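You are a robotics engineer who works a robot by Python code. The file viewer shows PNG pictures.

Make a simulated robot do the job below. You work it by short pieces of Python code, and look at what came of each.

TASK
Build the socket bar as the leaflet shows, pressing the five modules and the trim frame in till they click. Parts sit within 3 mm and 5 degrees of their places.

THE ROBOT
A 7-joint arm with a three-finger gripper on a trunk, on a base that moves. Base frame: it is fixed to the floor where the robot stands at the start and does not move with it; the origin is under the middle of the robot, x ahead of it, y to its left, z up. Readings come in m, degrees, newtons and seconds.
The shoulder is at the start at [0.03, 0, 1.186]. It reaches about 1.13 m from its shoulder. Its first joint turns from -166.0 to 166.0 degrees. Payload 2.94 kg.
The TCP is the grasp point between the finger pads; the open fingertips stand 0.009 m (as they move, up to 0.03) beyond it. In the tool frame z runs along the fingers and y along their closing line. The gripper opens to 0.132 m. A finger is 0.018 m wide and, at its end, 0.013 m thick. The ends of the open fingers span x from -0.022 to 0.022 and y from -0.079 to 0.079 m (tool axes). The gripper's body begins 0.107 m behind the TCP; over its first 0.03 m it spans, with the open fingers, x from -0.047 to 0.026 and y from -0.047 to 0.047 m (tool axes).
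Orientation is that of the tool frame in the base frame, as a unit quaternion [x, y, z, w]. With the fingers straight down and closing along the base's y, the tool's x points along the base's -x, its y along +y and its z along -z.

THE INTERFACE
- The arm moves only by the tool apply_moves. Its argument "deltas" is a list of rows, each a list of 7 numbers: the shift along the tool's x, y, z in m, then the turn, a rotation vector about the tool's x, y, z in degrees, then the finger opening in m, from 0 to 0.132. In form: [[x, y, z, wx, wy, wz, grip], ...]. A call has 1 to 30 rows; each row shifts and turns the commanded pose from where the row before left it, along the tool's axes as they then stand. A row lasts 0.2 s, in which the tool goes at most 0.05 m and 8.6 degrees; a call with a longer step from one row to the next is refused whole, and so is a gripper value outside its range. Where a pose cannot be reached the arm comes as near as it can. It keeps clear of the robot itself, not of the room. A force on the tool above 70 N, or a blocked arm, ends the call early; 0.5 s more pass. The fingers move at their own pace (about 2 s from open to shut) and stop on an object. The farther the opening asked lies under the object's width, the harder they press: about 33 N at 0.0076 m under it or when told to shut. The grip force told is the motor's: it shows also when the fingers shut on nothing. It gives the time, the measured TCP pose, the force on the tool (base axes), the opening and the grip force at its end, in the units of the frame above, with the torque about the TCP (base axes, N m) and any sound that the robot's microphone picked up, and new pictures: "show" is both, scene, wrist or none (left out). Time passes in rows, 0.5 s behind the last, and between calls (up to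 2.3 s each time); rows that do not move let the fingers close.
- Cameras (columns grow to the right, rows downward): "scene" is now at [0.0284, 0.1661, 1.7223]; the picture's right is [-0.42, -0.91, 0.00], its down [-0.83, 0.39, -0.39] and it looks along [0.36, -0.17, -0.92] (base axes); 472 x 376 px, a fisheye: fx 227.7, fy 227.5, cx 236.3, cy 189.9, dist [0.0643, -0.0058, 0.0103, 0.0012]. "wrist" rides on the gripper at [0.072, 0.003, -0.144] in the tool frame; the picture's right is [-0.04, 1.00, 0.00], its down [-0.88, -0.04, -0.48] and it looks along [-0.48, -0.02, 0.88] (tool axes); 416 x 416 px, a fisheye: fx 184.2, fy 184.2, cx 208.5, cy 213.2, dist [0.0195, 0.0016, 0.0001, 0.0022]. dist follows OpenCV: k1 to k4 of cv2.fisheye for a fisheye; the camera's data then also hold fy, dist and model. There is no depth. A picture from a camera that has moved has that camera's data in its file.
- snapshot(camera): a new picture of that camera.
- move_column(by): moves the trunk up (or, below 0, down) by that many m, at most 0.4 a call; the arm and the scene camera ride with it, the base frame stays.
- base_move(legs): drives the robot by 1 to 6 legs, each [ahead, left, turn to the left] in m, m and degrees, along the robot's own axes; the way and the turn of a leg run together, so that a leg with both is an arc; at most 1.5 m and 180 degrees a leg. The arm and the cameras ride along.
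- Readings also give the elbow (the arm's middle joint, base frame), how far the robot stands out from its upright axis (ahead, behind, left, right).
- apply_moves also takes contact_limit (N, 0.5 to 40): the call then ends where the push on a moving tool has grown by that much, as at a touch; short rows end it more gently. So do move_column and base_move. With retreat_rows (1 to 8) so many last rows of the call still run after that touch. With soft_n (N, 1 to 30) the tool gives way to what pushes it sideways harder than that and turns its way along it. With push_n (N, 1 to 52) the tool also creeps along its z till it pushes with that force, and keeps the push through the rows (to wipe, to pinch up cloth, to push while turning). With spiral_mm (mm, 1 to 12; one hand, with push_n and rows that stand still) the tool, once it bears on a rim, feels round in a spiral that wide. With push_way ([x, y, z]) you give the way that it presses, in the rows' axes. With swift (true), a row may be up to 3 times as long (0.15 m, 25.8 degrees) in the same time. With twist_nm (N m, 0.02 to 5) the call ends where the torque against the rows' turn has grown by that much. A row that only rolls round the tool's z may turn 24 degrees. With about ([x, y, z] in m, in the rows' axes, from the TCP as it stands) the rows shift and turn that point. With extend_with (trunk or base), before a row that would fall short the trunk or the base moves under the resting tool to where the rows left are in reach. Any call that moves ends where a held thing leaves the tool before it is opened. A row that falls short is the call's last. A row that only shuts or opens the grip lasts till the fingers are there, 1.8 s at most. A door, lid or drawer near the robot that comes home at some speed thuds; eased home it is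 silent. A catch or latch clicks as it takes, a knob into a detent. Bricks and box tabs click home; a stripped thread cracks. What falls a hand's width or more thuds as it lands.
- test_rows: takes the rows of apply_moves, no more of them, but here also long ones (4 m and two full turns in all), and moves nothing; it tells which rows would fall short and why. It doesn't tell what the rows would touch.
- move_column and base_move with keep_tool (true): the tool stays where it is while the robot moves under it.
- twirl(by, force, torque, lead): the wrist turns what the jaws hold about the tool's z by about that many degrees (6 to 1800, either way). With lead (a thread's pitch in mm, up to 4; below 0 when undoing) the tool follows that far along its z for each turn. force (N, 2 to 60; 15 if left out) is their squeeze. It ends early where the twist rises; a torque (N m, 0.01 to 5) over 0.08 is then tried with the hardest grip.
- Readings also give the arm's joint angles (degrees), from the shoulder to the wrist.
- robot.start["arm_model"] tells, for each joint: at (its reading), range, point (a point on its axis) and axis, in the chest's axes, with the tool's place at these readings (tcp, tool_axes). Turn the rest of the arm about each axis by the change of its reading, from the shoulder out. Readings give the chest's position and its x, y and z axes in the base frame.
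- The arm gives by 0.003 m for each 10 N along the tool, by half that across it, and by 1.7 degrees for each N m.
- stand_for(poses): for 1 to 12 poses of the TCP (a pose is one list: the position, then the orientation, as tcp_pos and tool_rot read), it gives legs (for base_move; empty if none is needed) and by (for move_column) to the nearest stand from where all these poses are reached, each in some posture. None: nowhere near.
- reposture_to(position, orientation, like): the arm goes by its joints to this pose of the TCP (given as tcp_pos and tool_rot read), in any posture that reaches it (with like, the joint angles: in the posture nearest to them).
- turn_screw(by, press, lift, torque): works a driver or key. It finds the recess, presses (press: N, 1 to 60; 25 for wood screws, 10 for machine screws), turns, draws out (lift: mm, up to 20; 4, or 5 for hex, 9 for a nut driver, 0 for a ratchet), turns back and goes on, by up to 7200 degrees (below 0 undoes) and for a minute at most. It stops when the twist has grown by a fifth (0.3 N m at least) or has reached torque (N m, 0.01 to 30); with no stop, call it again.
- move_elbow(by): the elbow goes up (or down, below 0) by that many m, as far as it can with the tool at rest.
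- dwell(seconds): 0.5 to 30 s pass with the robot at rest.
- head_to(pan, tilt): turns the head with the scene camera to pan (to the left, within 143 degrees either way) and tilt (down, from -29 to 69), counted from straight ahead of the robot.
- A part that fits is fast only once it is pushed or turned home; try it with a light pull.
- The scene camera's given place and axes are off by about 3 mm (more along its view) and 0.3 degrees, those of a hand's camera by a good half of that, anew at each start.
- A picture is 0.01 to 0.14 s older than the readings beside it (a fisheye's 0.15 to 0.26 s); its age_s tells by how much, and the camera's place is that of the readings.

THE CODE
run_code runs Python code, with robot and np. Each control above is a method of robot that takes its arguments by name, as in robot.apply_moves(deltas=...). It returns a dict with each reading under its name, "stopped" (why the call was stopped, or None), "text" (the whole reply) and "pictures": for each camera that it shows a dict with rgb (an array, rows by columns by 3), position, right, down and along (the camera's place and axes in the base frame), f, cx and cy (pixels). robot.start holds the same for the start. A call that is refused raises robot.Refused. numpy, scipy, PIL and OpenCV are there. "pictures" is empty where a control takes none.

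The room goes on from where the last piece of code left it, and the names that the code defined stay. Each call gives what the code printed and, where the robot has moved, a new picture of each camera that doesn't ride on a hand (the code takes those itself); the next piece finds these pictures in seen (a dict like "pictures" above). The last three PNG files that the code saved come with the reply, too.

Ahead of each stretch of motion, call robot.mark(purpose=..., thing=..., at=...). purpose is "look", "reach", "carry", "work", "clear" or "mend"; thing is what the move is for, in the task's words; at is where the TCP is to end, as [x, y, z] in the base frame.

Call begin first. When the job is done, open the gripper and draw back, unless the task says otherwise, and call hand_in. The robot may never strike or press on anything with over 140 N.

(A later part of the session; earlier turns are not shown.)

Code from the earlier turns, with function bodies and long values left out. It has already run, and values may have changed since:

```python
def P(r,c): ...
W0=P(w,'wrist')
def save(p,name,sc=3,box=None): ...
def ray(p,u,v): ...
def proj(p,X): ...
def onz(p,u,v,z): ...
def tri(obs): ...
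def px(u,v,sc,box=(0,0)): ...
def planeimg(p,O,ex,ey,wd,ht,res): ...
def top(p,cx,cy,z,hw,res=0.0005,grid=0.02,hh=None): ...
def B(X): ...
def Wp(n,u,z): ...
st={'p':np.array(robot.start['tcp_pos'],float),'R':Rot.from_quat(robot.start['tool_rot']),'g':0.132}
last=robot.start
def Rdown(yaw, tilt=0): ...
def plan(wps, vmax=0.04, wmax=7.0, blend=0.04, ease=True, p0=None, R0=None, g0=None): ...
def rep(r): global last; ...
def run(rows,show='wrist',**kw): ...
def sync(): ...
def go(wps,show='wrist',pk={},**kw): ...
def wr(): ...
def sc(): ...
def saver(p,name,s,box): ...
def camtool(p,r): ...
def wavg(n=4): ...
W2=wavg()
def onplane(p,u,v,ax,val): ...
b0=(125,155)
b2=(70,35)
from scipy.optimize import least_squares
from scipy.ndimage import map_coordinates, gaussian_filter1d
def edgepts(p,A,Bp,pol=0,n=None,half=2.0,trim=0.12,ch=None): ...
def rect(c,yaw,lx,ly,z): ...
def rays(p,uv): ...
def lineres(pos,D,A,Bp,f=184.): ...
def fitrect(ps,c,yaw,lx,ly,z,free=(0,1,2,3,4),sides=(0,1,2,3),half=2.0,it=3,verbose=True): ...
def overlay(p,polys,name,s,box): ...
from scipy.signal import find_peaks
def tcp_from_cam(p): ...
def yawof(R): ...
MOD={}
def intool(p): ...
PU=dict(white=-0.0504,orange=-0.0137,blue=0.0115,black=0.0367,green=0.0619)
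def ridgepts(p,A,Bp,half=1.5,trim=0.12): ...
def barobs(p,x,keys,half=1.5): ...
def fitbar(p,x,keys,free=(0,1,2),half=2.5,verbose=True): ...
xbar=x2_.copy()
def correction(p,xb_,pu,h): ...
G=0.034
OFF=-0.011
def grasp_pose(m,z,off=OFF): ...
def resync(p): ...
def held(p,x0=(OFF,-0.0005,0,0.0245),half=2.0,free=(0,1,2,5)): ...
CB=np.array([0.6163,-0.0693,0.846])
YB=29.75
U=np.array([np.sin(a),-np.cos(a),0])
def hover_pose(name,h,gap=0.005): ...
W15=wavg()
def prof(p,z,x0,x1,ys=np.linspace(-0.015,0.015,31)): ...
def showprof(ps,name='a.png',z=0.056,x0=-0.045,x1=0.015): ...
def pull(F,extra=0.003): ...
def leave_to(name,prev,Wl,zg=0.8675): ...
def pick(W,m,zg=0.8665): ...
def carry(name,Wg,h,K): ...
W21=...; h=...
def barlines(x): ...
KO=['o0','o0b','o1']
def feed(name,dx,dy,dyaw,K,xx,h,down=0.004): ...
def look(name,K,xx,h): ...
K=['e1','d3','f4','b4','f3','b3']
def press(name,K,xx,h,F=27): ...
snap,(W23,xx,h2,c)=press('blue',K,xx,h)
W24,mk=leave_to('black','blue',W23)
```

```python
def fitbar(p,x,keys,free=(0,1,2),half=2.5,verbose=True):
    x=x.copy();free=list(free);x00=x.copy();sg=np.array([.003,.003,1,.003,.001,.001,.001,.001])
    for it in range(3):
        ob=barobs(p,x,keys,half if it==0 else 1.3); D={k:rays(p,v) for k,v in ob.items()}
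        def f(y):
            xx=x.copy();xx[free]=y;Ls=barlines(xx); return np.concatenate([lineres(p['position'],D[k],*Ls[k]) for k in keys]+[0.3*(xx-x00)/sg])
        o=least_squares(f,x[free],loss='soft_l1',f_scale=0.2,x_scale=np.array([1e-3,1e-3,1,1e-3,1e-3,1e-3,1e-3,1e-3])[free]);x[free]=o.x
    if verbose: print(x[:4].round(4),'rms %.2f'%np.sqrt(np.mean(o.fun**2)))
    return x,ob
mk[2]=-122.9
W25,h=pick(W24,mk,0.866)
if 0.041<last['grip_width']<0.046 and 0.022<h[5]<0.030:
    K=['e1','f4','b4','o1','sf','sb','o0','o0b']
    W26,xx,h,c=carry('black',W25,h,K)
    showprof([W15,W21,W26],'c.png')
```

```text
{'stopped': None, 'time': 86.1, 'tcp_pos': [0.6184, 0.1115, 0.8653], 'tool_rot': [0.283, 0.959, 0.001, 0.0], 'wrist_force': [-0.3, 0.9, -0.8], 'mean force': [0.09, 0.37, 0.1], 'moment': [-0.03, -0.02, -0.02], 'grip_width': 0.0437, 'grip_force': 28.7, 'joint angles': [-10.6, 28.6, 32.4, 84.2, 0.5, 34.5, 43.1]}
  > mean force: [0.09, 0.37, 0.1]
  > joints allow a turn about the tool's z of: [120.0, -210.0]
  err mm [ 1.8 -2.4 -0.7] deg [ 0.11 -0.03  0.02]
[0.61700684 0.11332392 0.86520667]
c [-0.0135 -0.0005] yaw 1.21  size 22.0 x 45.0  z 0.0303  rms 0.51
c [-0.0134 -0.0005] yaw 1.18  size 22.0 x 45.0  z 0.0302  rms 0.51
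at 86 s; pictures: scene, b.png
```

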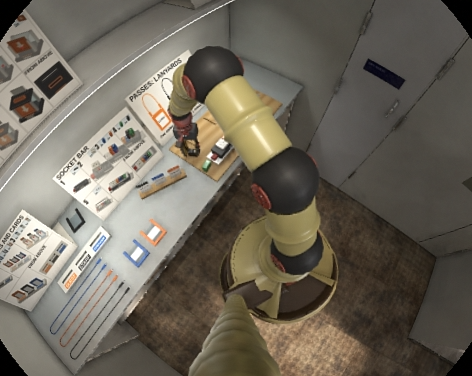

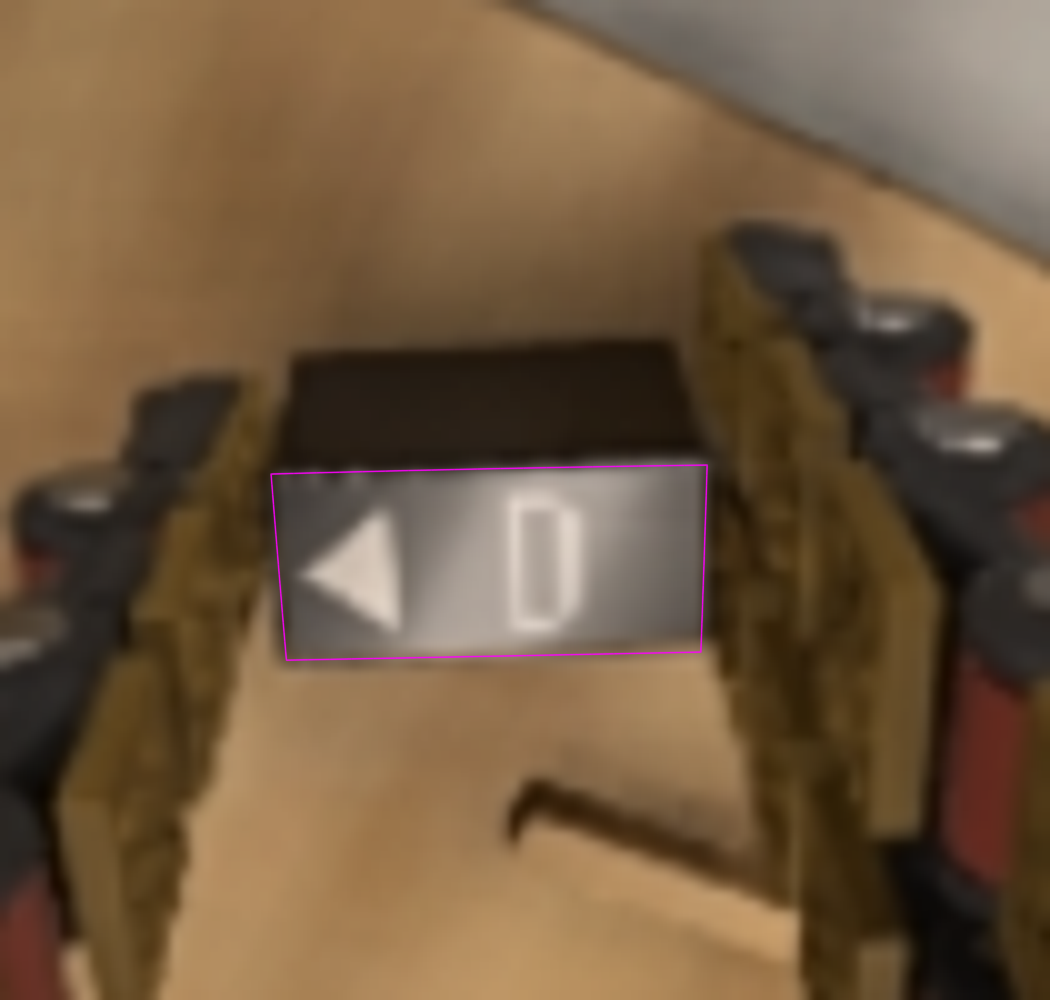

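```python
def held(p,x0=(OFF,-0.0005,0,0.0245),half=2.0,free=(0,1,2)):
    return fitrect([intool(p)],x0[:2],x0[2],.022,.045,x0[3],free=free,half=half)
h=held(W25,(OFF,-0.0005,0,0.0238))
K=['e1','f4','b4','o1','sf','sb','o0','o0b']
W26,xx,h,c=carry('black',W25,h,K)
showprof([W15,W21,W26],'c.png')
```

```text
c [-0.0105 -0.001 ] yaw 0.44  size 22.0 x 45.0  z 0.0238  rms 0.55
{'stopped': None, 'time': 91.2, 'tcp_pos': [0.6413, -0.1111, 0.9104], 'tool_rot': [0.867, -0.498, 0.002, -0.002], 'wrist_force': [-0.4, -0.6, 0.6], 'moment': [-0.01, 0.02, -0.06], 'grip_width': 0.0437, 'grip_force': 28.6, 'joint angles': [10.5, 27.4, 30.0, 82.1, 0.3, 39.8, -131.0]}
  > joints allow a turn about the tool's z of: [300.0, -40.0]
  err mm [ 2.9 -1.   1.1] deg [ 0.08 -0.31  0.  ]
{'stopped': None, 'time': 91.7, 'tcp_pos': [0.6415, -0.1113, 0.9103], 'tool_rot': [0.867, -0.498, 0.002, -0.002], 'wrist_force': [-0.7, -0.1, 0.1], 'mean force': [0.42, -0.46, -0.38], 'moment': [-0.01, -0.02, -0.01], 'grip_width': 0.0437, 'grip_force': 28.6, 'joint angles': [10.5, 27.5, 30.0, 82.1, 0.3, 39.8, -131.0]}
  > mean force: [0.42, -0.46, -0.38]
[ 0.64090707 -0.1111654   0.91062887] 120.21429114081143
[ 0.6169 -0.0675 29.8316  0.8458] rms 0.36
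c [-0.0108 -0.0012] yaw 0.49  size 22.0 x 45.0  z 0.0238  rms 0.38
tool dx -2.50 dy 0.65 mm, rim at tool z 64.8, dyaw(base) 0.11
at 92 s; pictures: scene, a.png, c.png
```

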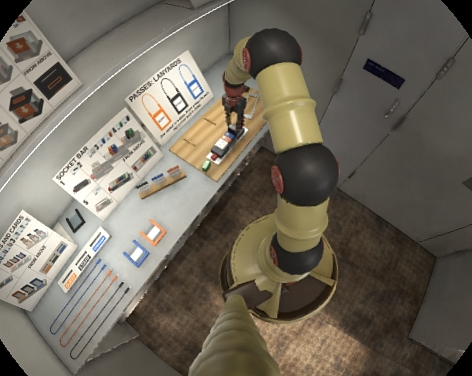

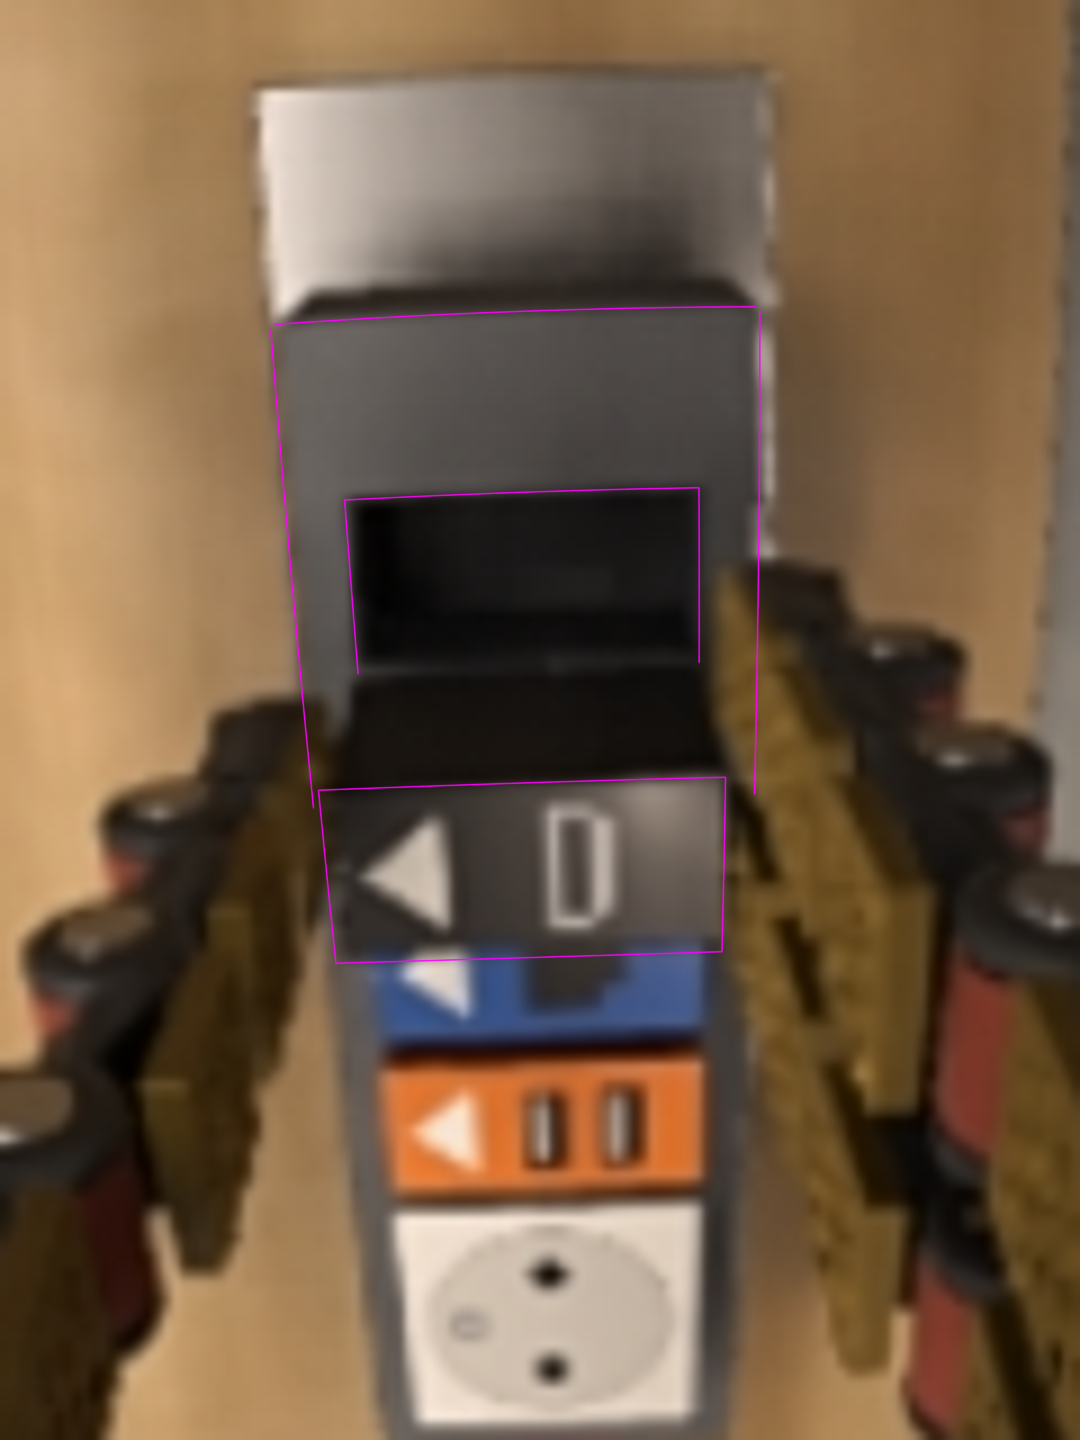

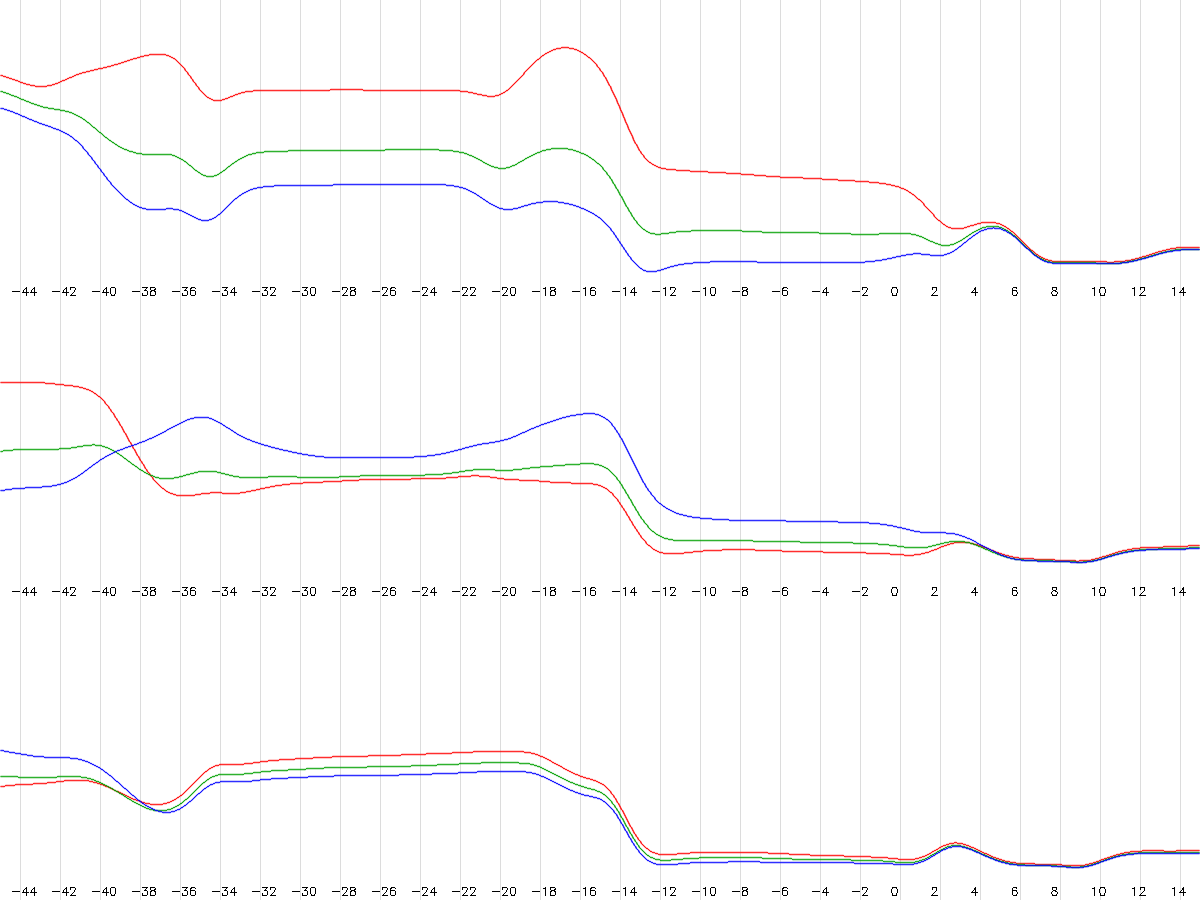

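```python
KO=[]
W27,xx,h2,c=feed('black',-0.0035,-0.0002,0.1,K,xx,h)
```

```text
{'stopped': None, 'time': 92.5, 'tcp_pos': [0.6399, -0.1095, 0.9065], 'tool_rot': [0.867, -0.498, 0.002, -0.002], 'wrist_force': [-0.8, 0.7, 0.0], 'moment': [0.03, 0.04, -0.01], 'grip_width': 0.0437, 'grip_force': 28.9, 'joint angles': [10.3, 27.5, 30.3, 82.3, 0.3, 39.3, -130.8]}
  > joints allow a turn about the tool's z of: [300.0, -40.0]
  err mm [ 3.1 -2.5  1.2] deg [ 0.08 -0.31 -0.1 ]
{'stopped': None, 'time': 94.3, 'tcp_pos': [0.64, -0.1076, 0.8966], 'tool_rot': [0.868, -0.497, -0.001, -0.003], 'wrist_force': [-1.7, 1.9, 3.8], 'mean force': [-0.53, 1.5, 2.23], 'moment': [0.15, 0.09, -0.1], 'grip_width': 0.0437, 'grip_force': 28.7, 'joint angles': [10.4, 28.6, 30.4, 81.7, 0.6, 39.0, -131.3]}
  > mean force: [-0.53, 1.5, 2.23]
  > joints allow a turn about the tool's z of: [300.0, -40.0]
  err mm [ 3.2 -0.6 -8.7] deg [ 0.36 -0.07  0.06]
[ 0.6154 -0.0679 29.7922  0.844 ] rms 0.38
c [-0.0107 -0.0011] yaw 0.39  size 22.0 x 45.0  z 0.0238  rms 0.37
tool dx 1.23 dy 0.41 mm, rim at tool z 51.4, dyaw(base) -0.37
top stands 27.6 mm over the rim
at 94 s; pictures: scene, a.png
```

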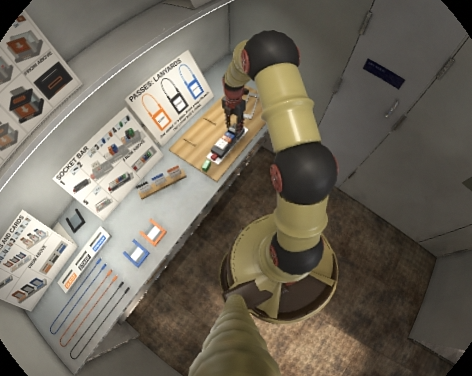

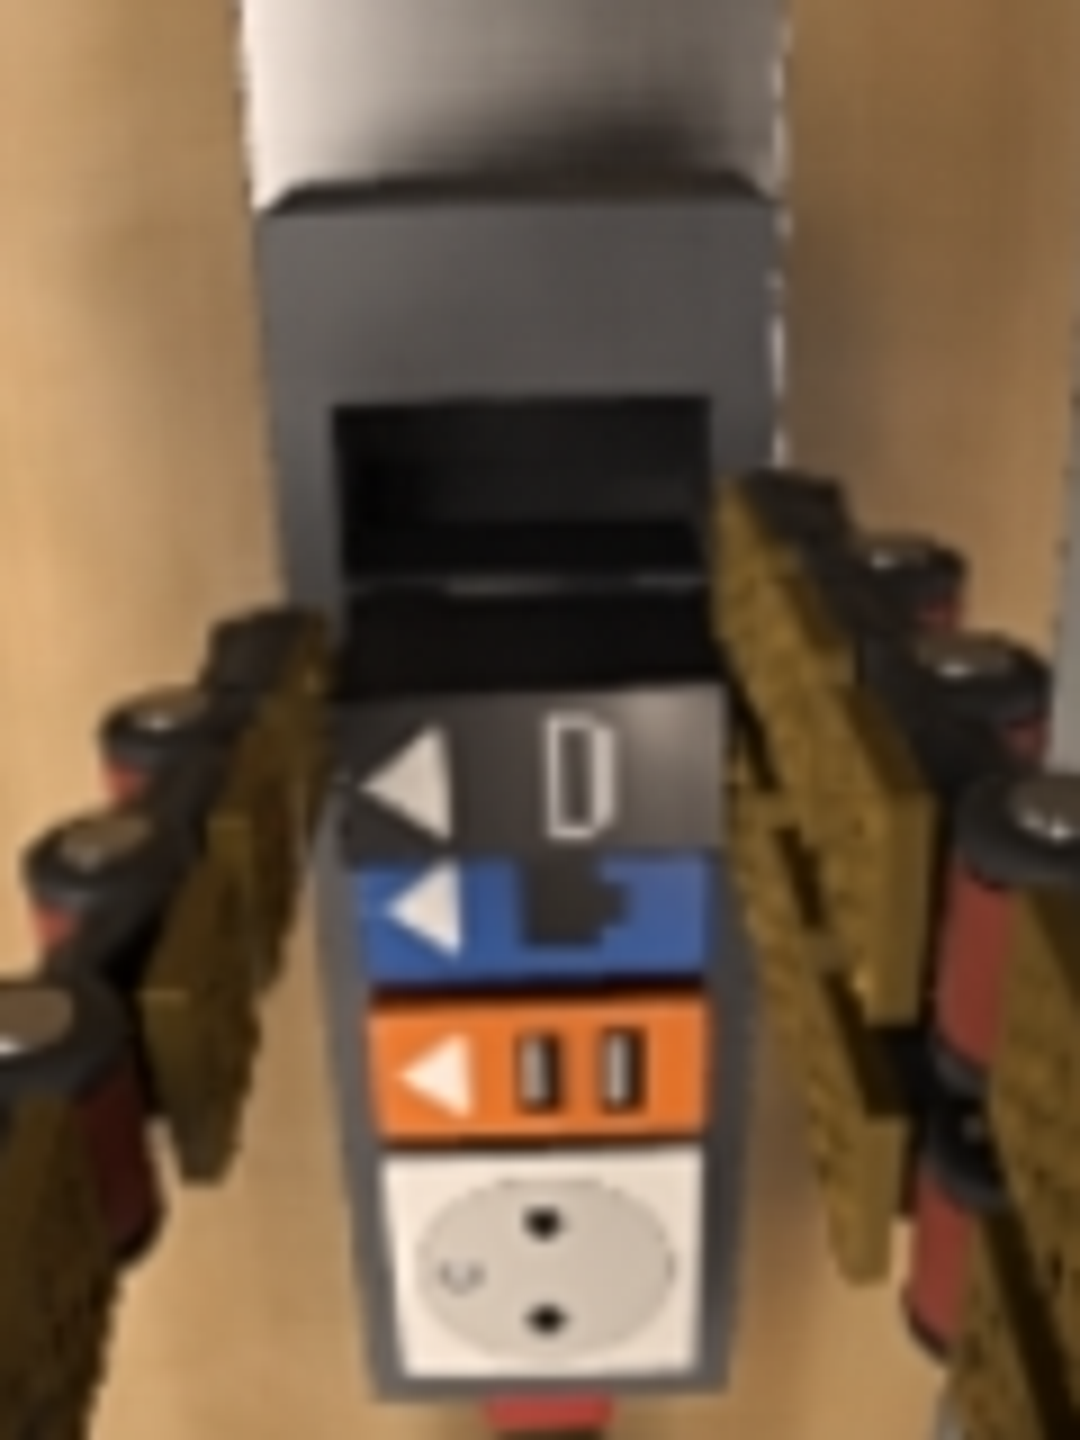

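```python
snap,(W28,xx,h2,c)=press('black',K,xx,h); print(snap)
```

```text
{'stopped': None, 'time': 96.4, 'tcp_pos': [0.6402, -0.108, 0.8828], 'tool_rot': [0.869, -0.495, -0.003, -0.002], 'wrist_force': [-6.6, 4.2, 27.6], 'mean force': [-4.39, 2.61, 20.72], 'moment': [0.18, 0.35, -0.08], 'grip_width': 0.0437, 'grip_force': 29.1, 'joint angles': [10.3, 30.7, 30.6, 80.3, 0.6, 38.5, -131.4], 'heard': 'snap'}
  > mean force: [-4.39, 2.61, 20.72]
  > joints allow a turn about the tool's z of: [300.0, -40.0]
  > heard: snap
  err mm [  0.6  -0.4 -13.8] deg [0.01 0.25 0.26]
[ 0.6165 -0.068  29.8419  0.844 ] rms 0.50
c [-0.0107 -0.0011] yaw 0.19  size 22.0 x 45.0  z 0.0238  rms 0.37
tool dx 1.12 dy 0.73 mm, rim at tool z 36.1, dyaw(base) -0.62
top stands 12.3 mm over the rim
{'stopped': None, 'time': 97.7, 'tcp_pos': [0.6399, -0.1078, 0.8832], 'tool_rot': [0.869, -0.495, 0.0, -0.001], 'wrist_force': [0.9, 1.6, -6.4], 'mean force': [0.15, 2.42, -5.09], 'moment': [0.01, -0.02, -0.09], 'grip_width': 0.0437, 'grip_force': 28.6, 'joint angles': [10.3, 29.3, 31.1, 81.6, 0.3, 37.5, -131.1]}
  > mean force: [0.15, 2.42, -5.09]
  > joints allow a turn about the tool's z of: [300.0, -40.0]
  err mm [ -0.3   0.3 -14.4] deg [-0.27 -0.24 -0.  ]
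[ 0.617  -0.0683 29.6161  0.8447] rms 0.51
c [-0.0107 -0.0012] yaw 0.30  size 22.0 x 45.0  z 0.0238  rms 0.34
tool dx 1.11 dy 0.46 mm, rim at tool z 37.1, dyaw(base) -0.61
top stands 13.3 mm over the rim
True
at 98 s; pictures: scene, a.png
```

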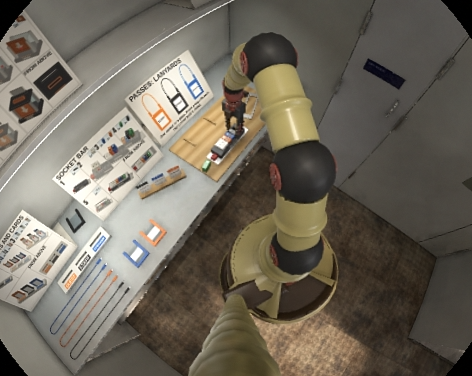

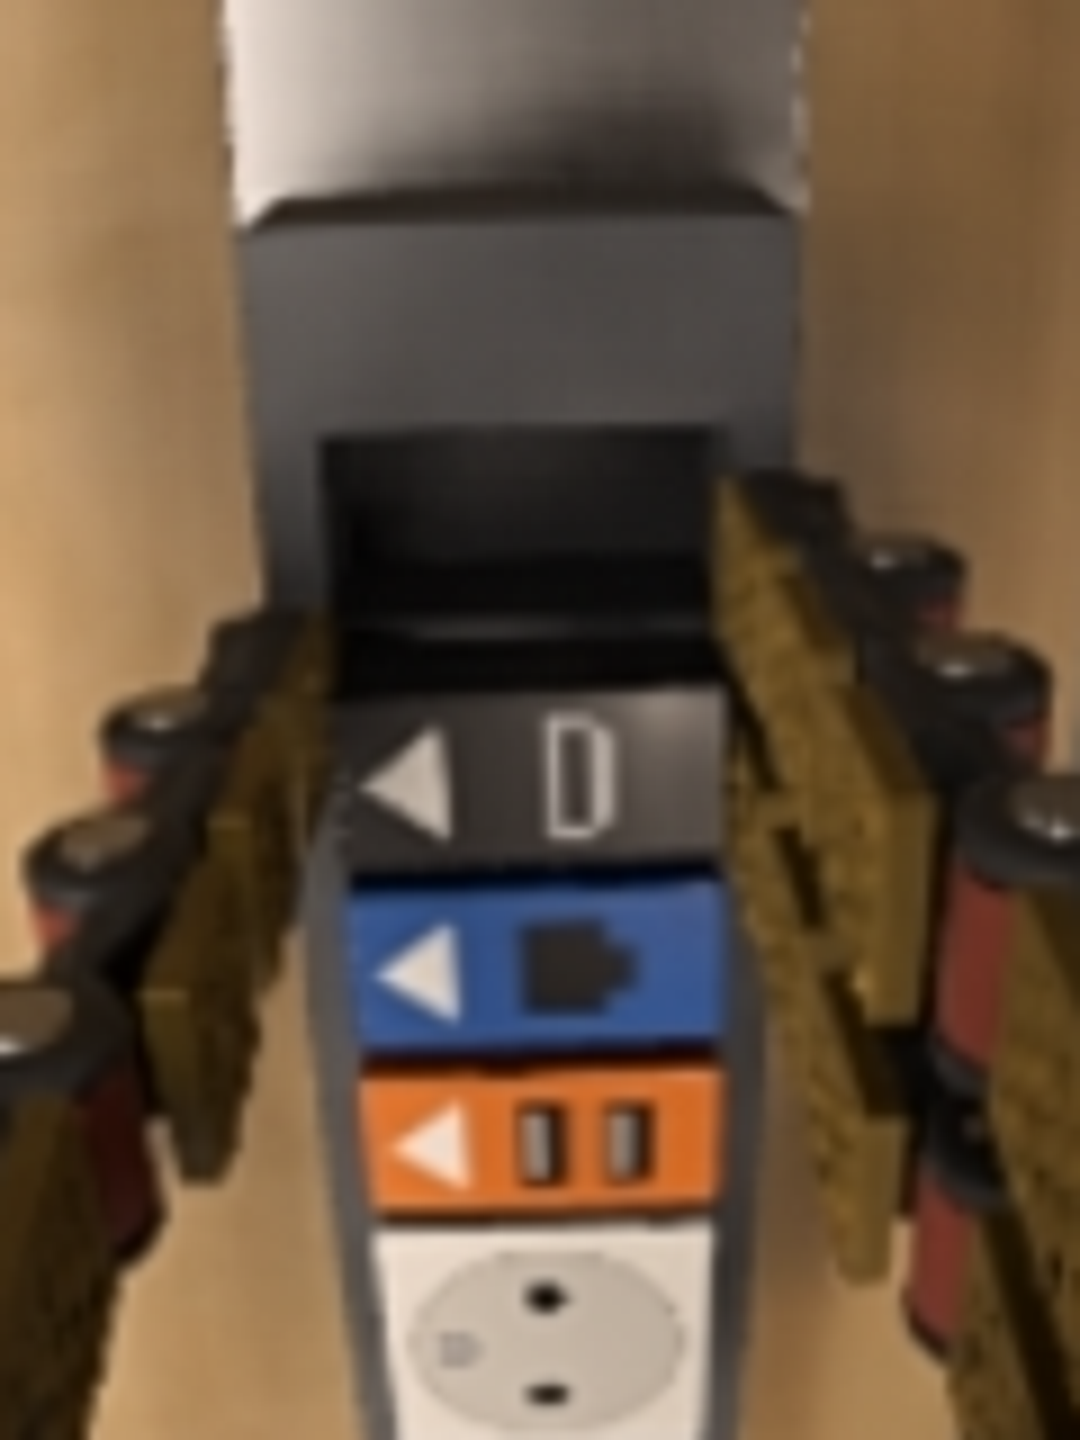

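```python
for a_,b_ in [((905,228),(1428,193)),((938,275),(1492,322))]:
    X,e=tri([(W0,*px(*a_,7,b0)),(W2,*px(*b_,8,b2))]); print(X.round(4),((X-CB)@U).round(4),e)
print('green u',(np.array([*MOD['green'][:2],0])-CB)@U)
MOD['green'][:2]+=[0.0005,0.001]
W29,mg=leave_to('green','black',W28)
```

```text
[0.5445 0.0279 0.8275] -0.12 [array([ 0.46, -0.  ]), array([-1.03, -0.04])]
[0.5632 0.0404 0.8277] -0.1216 [array([0.01, 0.02]), array([-0.03, -0.01])]
green u -0.17036579796309476
{'stopped': None, 'time': 99.5, 'tcp_pos': [0.6385, -0.1086, 0.8827], 'tool_rot': [0.869, -0.495, 0.0, -0.001], 'wrist_force': [-0.5, 1.4, -0.5], 'mean force': [0.35, 0.64, -0.44], 'moment': [-0.01, -0.01, 0.01], 'grip_width': 0.0556, 'grip_force': 0.0, 'joint angles': [10.3, 29.5, 31.1, 81.4, 0.3, 37.6, -131.1]}
  > mean force: [0.35, 0.64, -0.44]
  > joints allow a turn about the tool's z of: [300.0, -40.0]
  err mm [-0.8  0.2 -0.7] deg [ 0.1  -0.06  0.18]
{'stopped': None, 'time': 102.8, 'tcp_pos': [0.5183, 0.0726, 0.8989], 'tool_rot': [-0.338, 0.941, -0.001, 0.001], 'wrist_force': [-0.7, -0.1, 0.7], 'moment': [0.01, -0.04, -0.02], 'grip_width': 0.0653, 'grip_force': 0.1, 'joint angles': [-8.3, 13.4, 37.7, 100.3, -0.2, 28.2, -30.9]}
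  > joints allow a turn about the tool's z of: [200.0, -140.0]
  err mm [-1.4  1.7  1.9] deg [-0.07 -0.15  0.07]
[0.51477154 0.07170906 0.89682061] 39.42371792594558
c [0.5318 0.0759] yaw -50.25  size 45.0 x 22.0  z 0.8413  rms 0.68
c [0.5317 0.0754] yaw -49.69  size 43.5 x 20.3  z 0.8413  rms 0.22
at 103 s; pictures: scene, a.png
```

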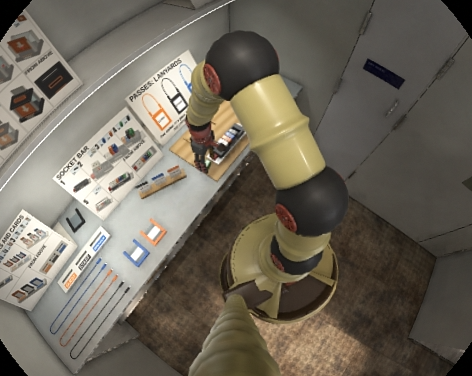

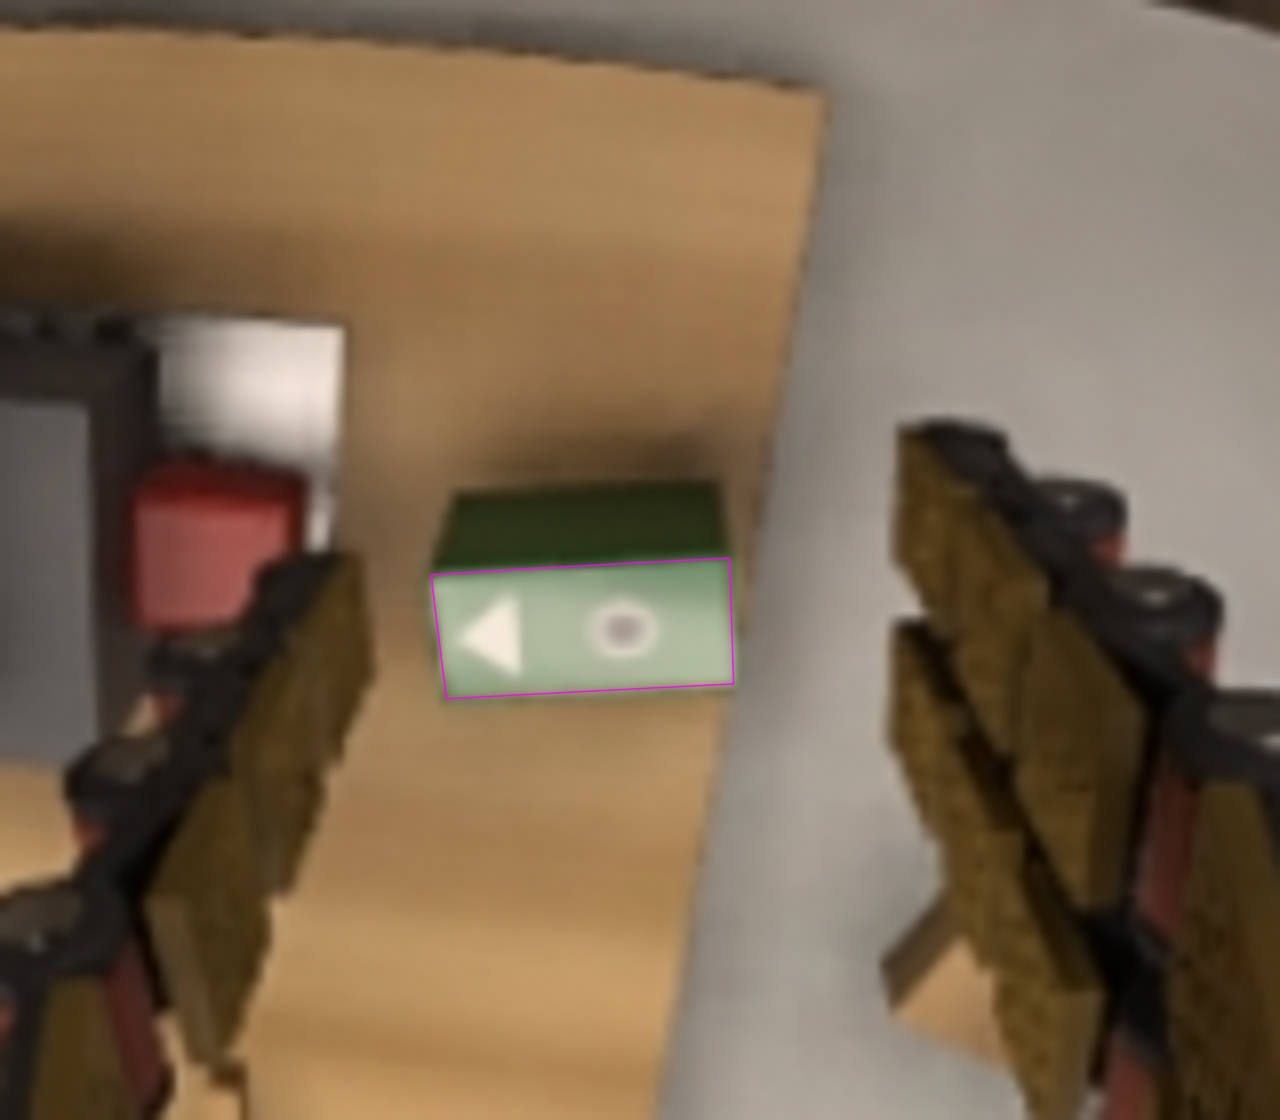

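```python
mg[2]=-50.2
W30,h=pick(W29,mg,0.865)
zt_=(tcp_from_cam(W30)[0][2]+last['tcp_pos'][2])/2-0.8413; print(zt_)
hs=fitrect([intool(W30)],h[:2],h[2],.022,.045,h[5],free=(0,1,2,5),half=1.3)
```

```text
{'stopped': None, 'time': 105.2, 'tcp_pos': [0.5269, 0.0677, 0.8671], 'tool_rot': [-0.341, 0.94, 0.001, 0.001], 'wrist_force': [-0.8, -0.1, -0.6], 'mean force': [-0.05, -0.11, -0.11], 'moment': [-0.02, -0.01, 0.03], 'grip_width': 0.0434, 'grip_force': 27.5, 'joint angles': [-7.7, 17.4, 38.7, 97.6, 0.4, 26.0, -32.7]}
  > mean force: [-0.05, -0.11, -0.11]
  > joints allow a turn about the tool's z of: [200.0, -140.0]
  err mm [ 3.9 -1.   2.1] deg [ 0.15 -0.07  0.08]
[0.5262672  0.06762839 0.86609888]
c [-0.012  -0.0007] yaw -0.50  size 22.0 x 45.0  z 0.0255  rms 0.40
c [-0.012  -0.0007] yaw -0.50  size 22.0 x 45.0  z 0.0255  rms 0.40
0.02529944062574785
c [-0.0131 -0.0005] yaw -0.54  size 22.0 x 45.0  z 0.0277  rms 0.39
at 105 s; pictures: scene, b.png
```

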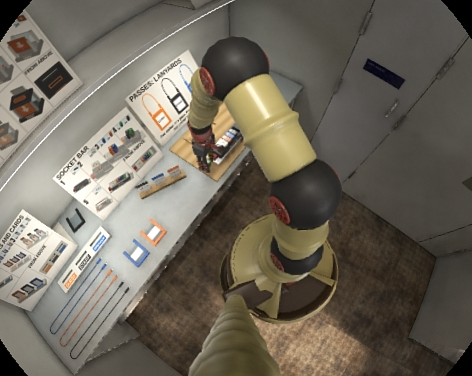

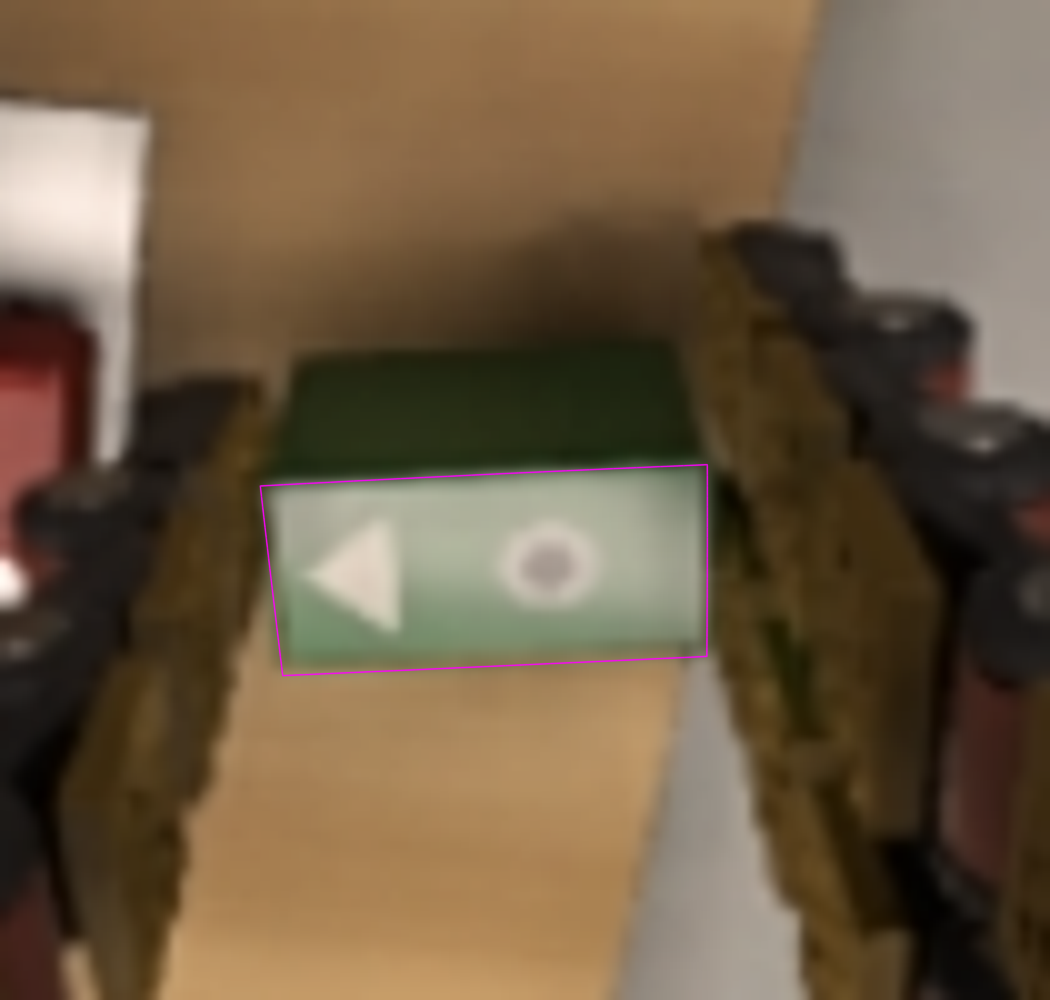

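```python
def carry(name,Wg,h,K):
    resync(Wg)
    t,Ri=hover_pose(name,h); t=t-U*0.0016; Ri=Rdown(YB+90+0.3)
    robot.mark(purpose='carry',thing=name+' module',at=[float(t[0]),float(t[1]),0.883])
    y0=yawof(st['R']); zt=t[2]+0.024
    dirv=(t-st['p'])*[1,1,0]; dirv/=np.linalg.norm(dirv)
    wps=[(st['p']*[1,1,0]+dirv*0.006+[0,0,0.928],Rdown(y0+0.15*(120-y0)),G),((st['p']+t)/2*[1,1,0]+[0,0,zt],Rdown((y0+119.75)/2),G),((t+U*0.004)*[1,1,0]+[0,0,zt],Rdown(118),G),(t,Ri,G)]
    r=go(wps,show=None,pk=dict(blend=0.015,vmax=0.022,wmax=7.8))
    r=robot.dwell(seconds=0.5);rep(r)
    W=wavg(); print(tcp_from_cam(W)[0],yawof(tcp_from_cam(W)[1]))
    xx,_=fitbar(W,xbar,K,free=(0,1,2,3))
    h=held(W,(h[0],h[1],h[2],h[5]),half=1.3); c=correction(W,xx,PU[name],h)
    q=intool(W); tp,R=tcp_from_cam(W)
    overlay(q,[rect(h[:2],*h[2:])]+[[R.inv().apply(v-tp) for v in barlines(xx)[k]] for k in K],'a.png',8,(150,110,270,300))
    return W,xx,h,c
K=['o1','sf','sb','o0','o0b']
h[0]=-0.0115
W31,xx,h,c=carry('green',W30,h,K)
showprof([W21,W26,W31],'c.png',x1=0.035)
```

```text
{'stopped': None, 'time': 109.0, 'tcp_pos': [0.6523, -0.132, 0.9114], 'tool_rot': [0.866, -0.5, 0.001, -0.003], 'wrist_force': [-0.6, -1.2, -0.3], 'moment': [-0.01, 0.0, 0.03], 'grip_width': 0.0434, 'grip_force': 28.2, 'joint angles': [12.2, 29.1, 29.4, 79.5, 0.5, 41.5, -132.6]}
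  > joints allow a turn about the tool's z of: [300.0, -40.0]
  err mm [ 1.  -0.   0.4] deg [ 0.24 -0.27 -0.05]
{'stopped': None, 'time': 109.5, 'tcp_pos': [0.652, -0.1322, 0.9115], 'tool_rot': [0.866, -0.5, 0.0, -0.003], 'wrist_force': [0.5, 0.6, -0.3], 'mean force': [0.03, -0.26, -0.1], 'moment': [-0.01, 0.02, 0.03], 'grip_width': 0.0434, 'grip_force': 27.4, 'joint angles': [12.2, 29.1, 29.4, 79.5, 0.6, 41.6, -132.6]}
  > mean force: [0.03, -0.26, -0.1]
[ 0.65072012 -0.1329315   0.9102658 ] 119.94175251036937
[ 0.6138 -0.0679 29.4938  0.8372] rms 0.46
c [-0.0116 -0.0009] yaw -0.05  size 22.0 x 45.0  z 0.0255  rms 0.34
tool dx -0.99 dy 1.38 mm, rim at tool z 73.1, dyaw(base) -0.50
at 110 s; pictures: scene, a.png, c.png
```

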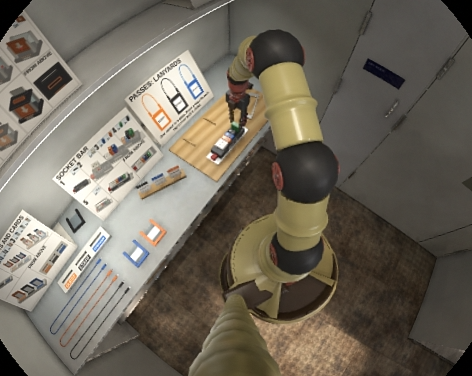

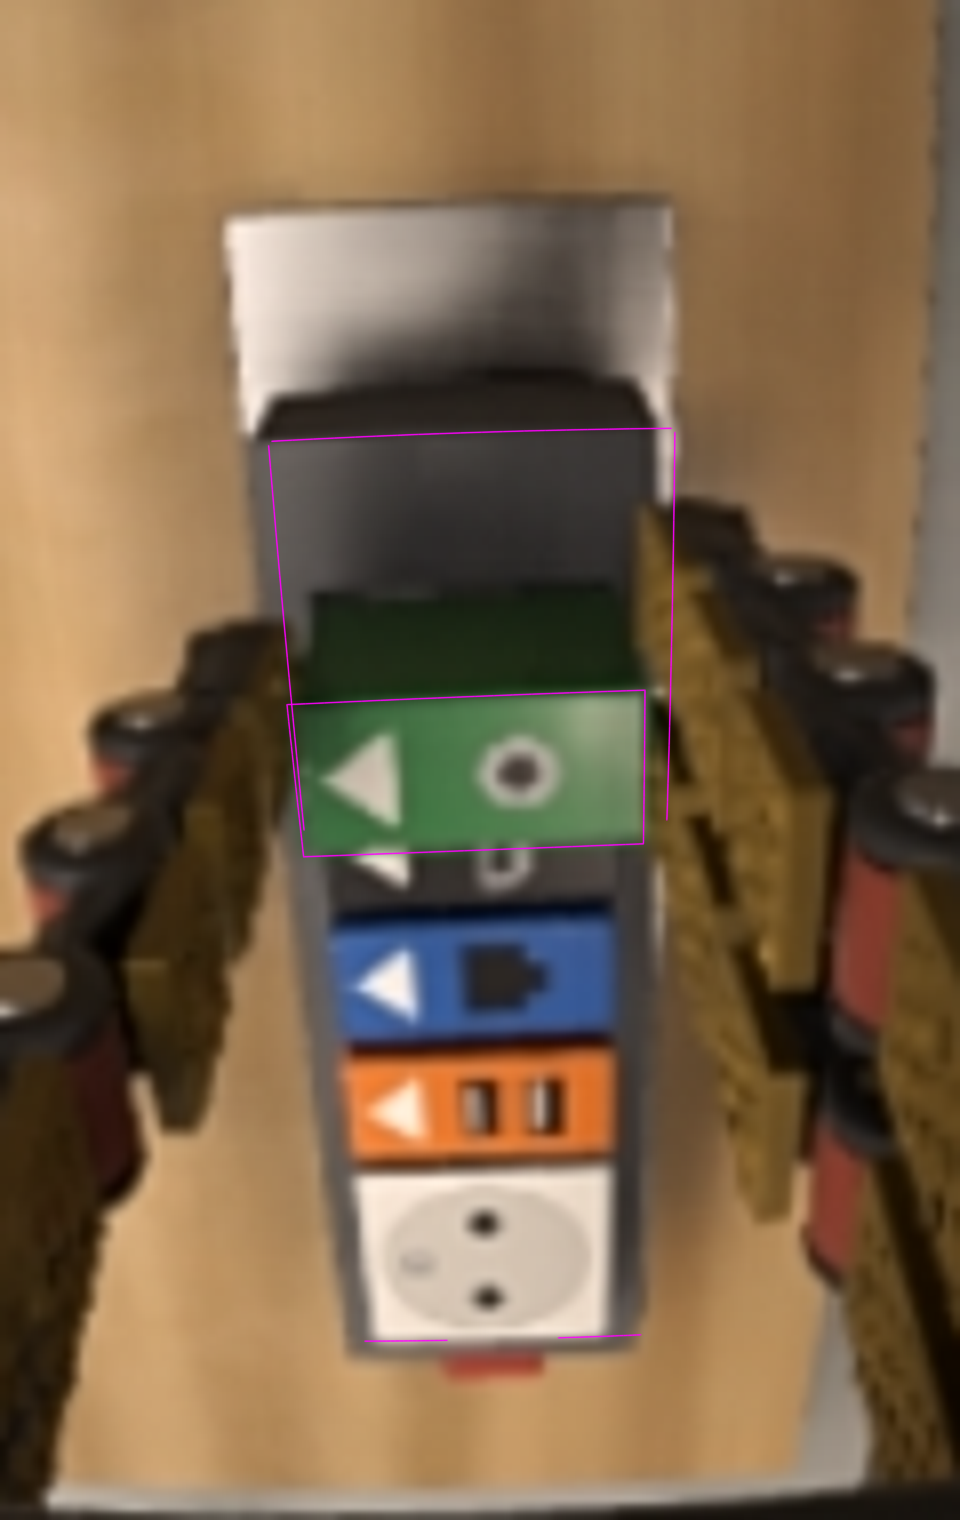

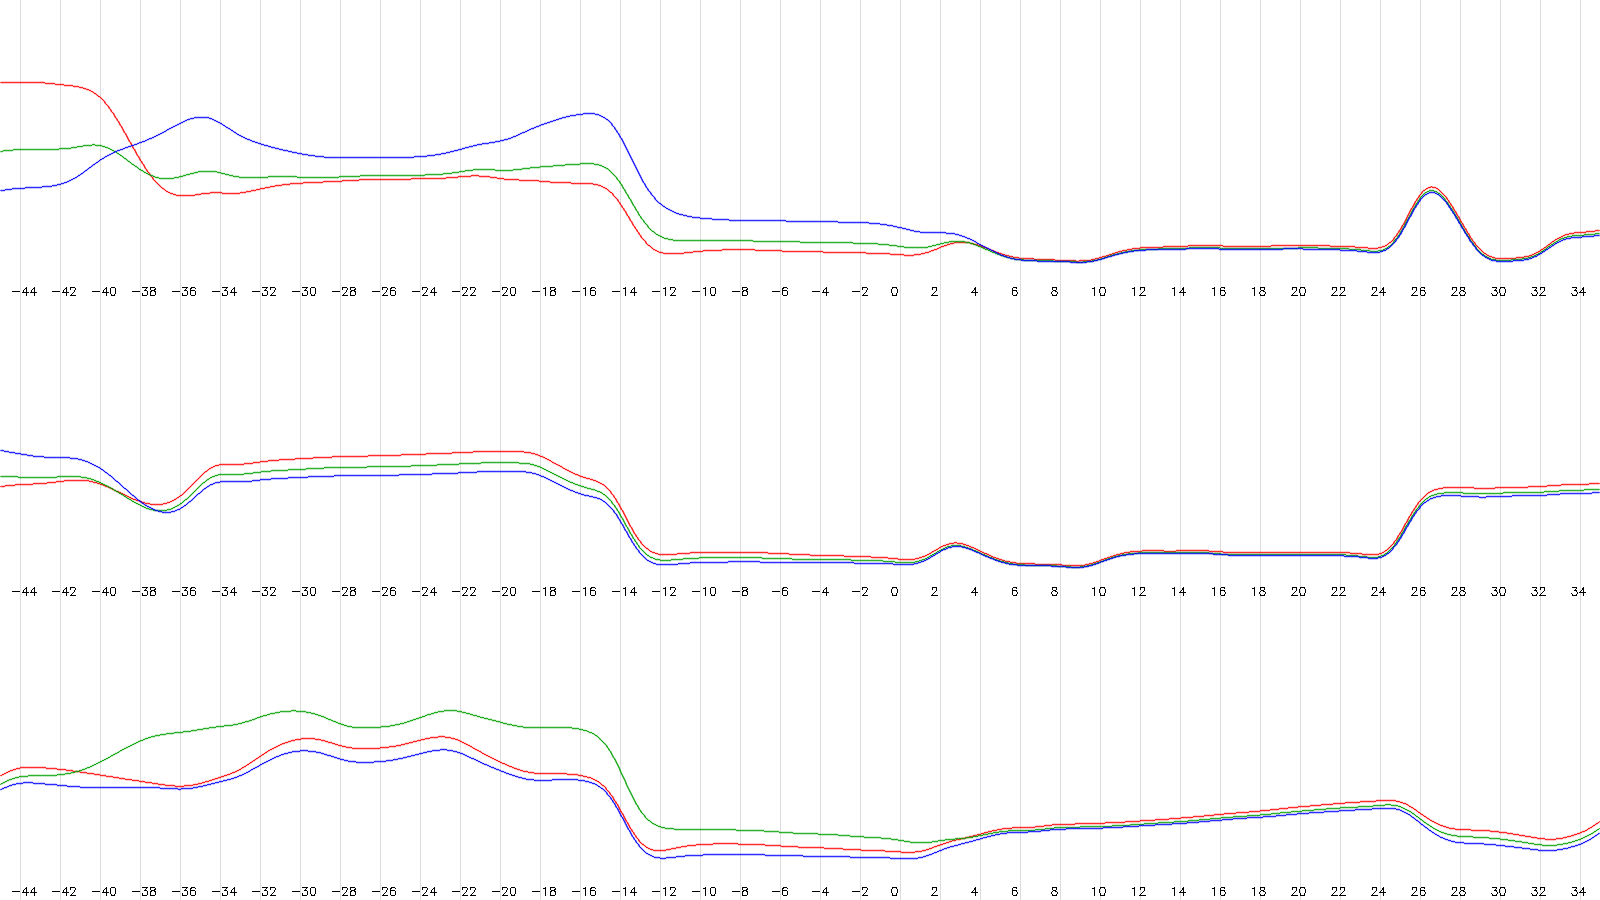

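```python
def seated(p,name,x0,z):
    return fitrect([intool(p)],(x0,0),0,.022 if name!='white' else .045,.045,z,free=(0,1),half=2.5)
print('black hover'); 
for n,k in (('orange',-0.0133-0.0504),('white',-0.0133-0.0871)): seated(W26,n,k,0.0648-0.0113)
print('green hover')
for n,k in (('blue',-0.0105-0.0504),('orange',-0.0105-0.0756),('white',-0.0105-0.1123)): seated(W31,n,k,0.0652-0.0113)
def yprof(p,z,xs_):
    q=intool(p); ys=np.arange(-0.045,0.045,0.0001)
    pr=np.mean([map_coordinates(q['rgb'].mean(-1),proj(q,np.stack([0*ys+x,ys,0*ys+z],1))[:,::-1].T,order=3) for x in xs_],0)
    g=gaussian_filter1d(pr,2,order=1); i,_=find_peaks(np.abs(g),height=0.4); print([(float(round(ys[j]*1e3,1)),float(round(g[j],1))) for j in i])
yprof(W26,0.0648,np.linspace(0.028,0.044,20)); yprof(W31,0.0652,np.linspace(0.014,0.022,20))
save(W31,'a.png',16,(170,150,250,230))
```

```text
black hover
c [-0.0667 -0.0008] yaw 0.00  size 22.0 x 45.0  z 0.0535  rms 0.22
c [-0.1046 -0.0013] yaw 0.00  size 45.0 x 45.0  z 0.0535  rms 0.39
green hover
c [-0.0626 -0.0023] yaw 0.00  size 22.0 x 45.0  z 0.0539  rms 0.19
c [-0.089  -0.0022] yaw 0.00  size 22.0 x 45.0  z 0.0539  rms 0.21
c [-0.1266 -0.0027] yaw 0.00  size 45.0 x 45.0  z 0.0539  rms 0.24
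[(-31.1, -1.7), (-29.5, 0.6), (30.0, 4.4), (32.1, -4.5)]
[(-32.3, -1.8), (25.5, -0.6), (27.8, 7.2), (30.1, -5.8)]
at 110 s; pictures: a.png
```

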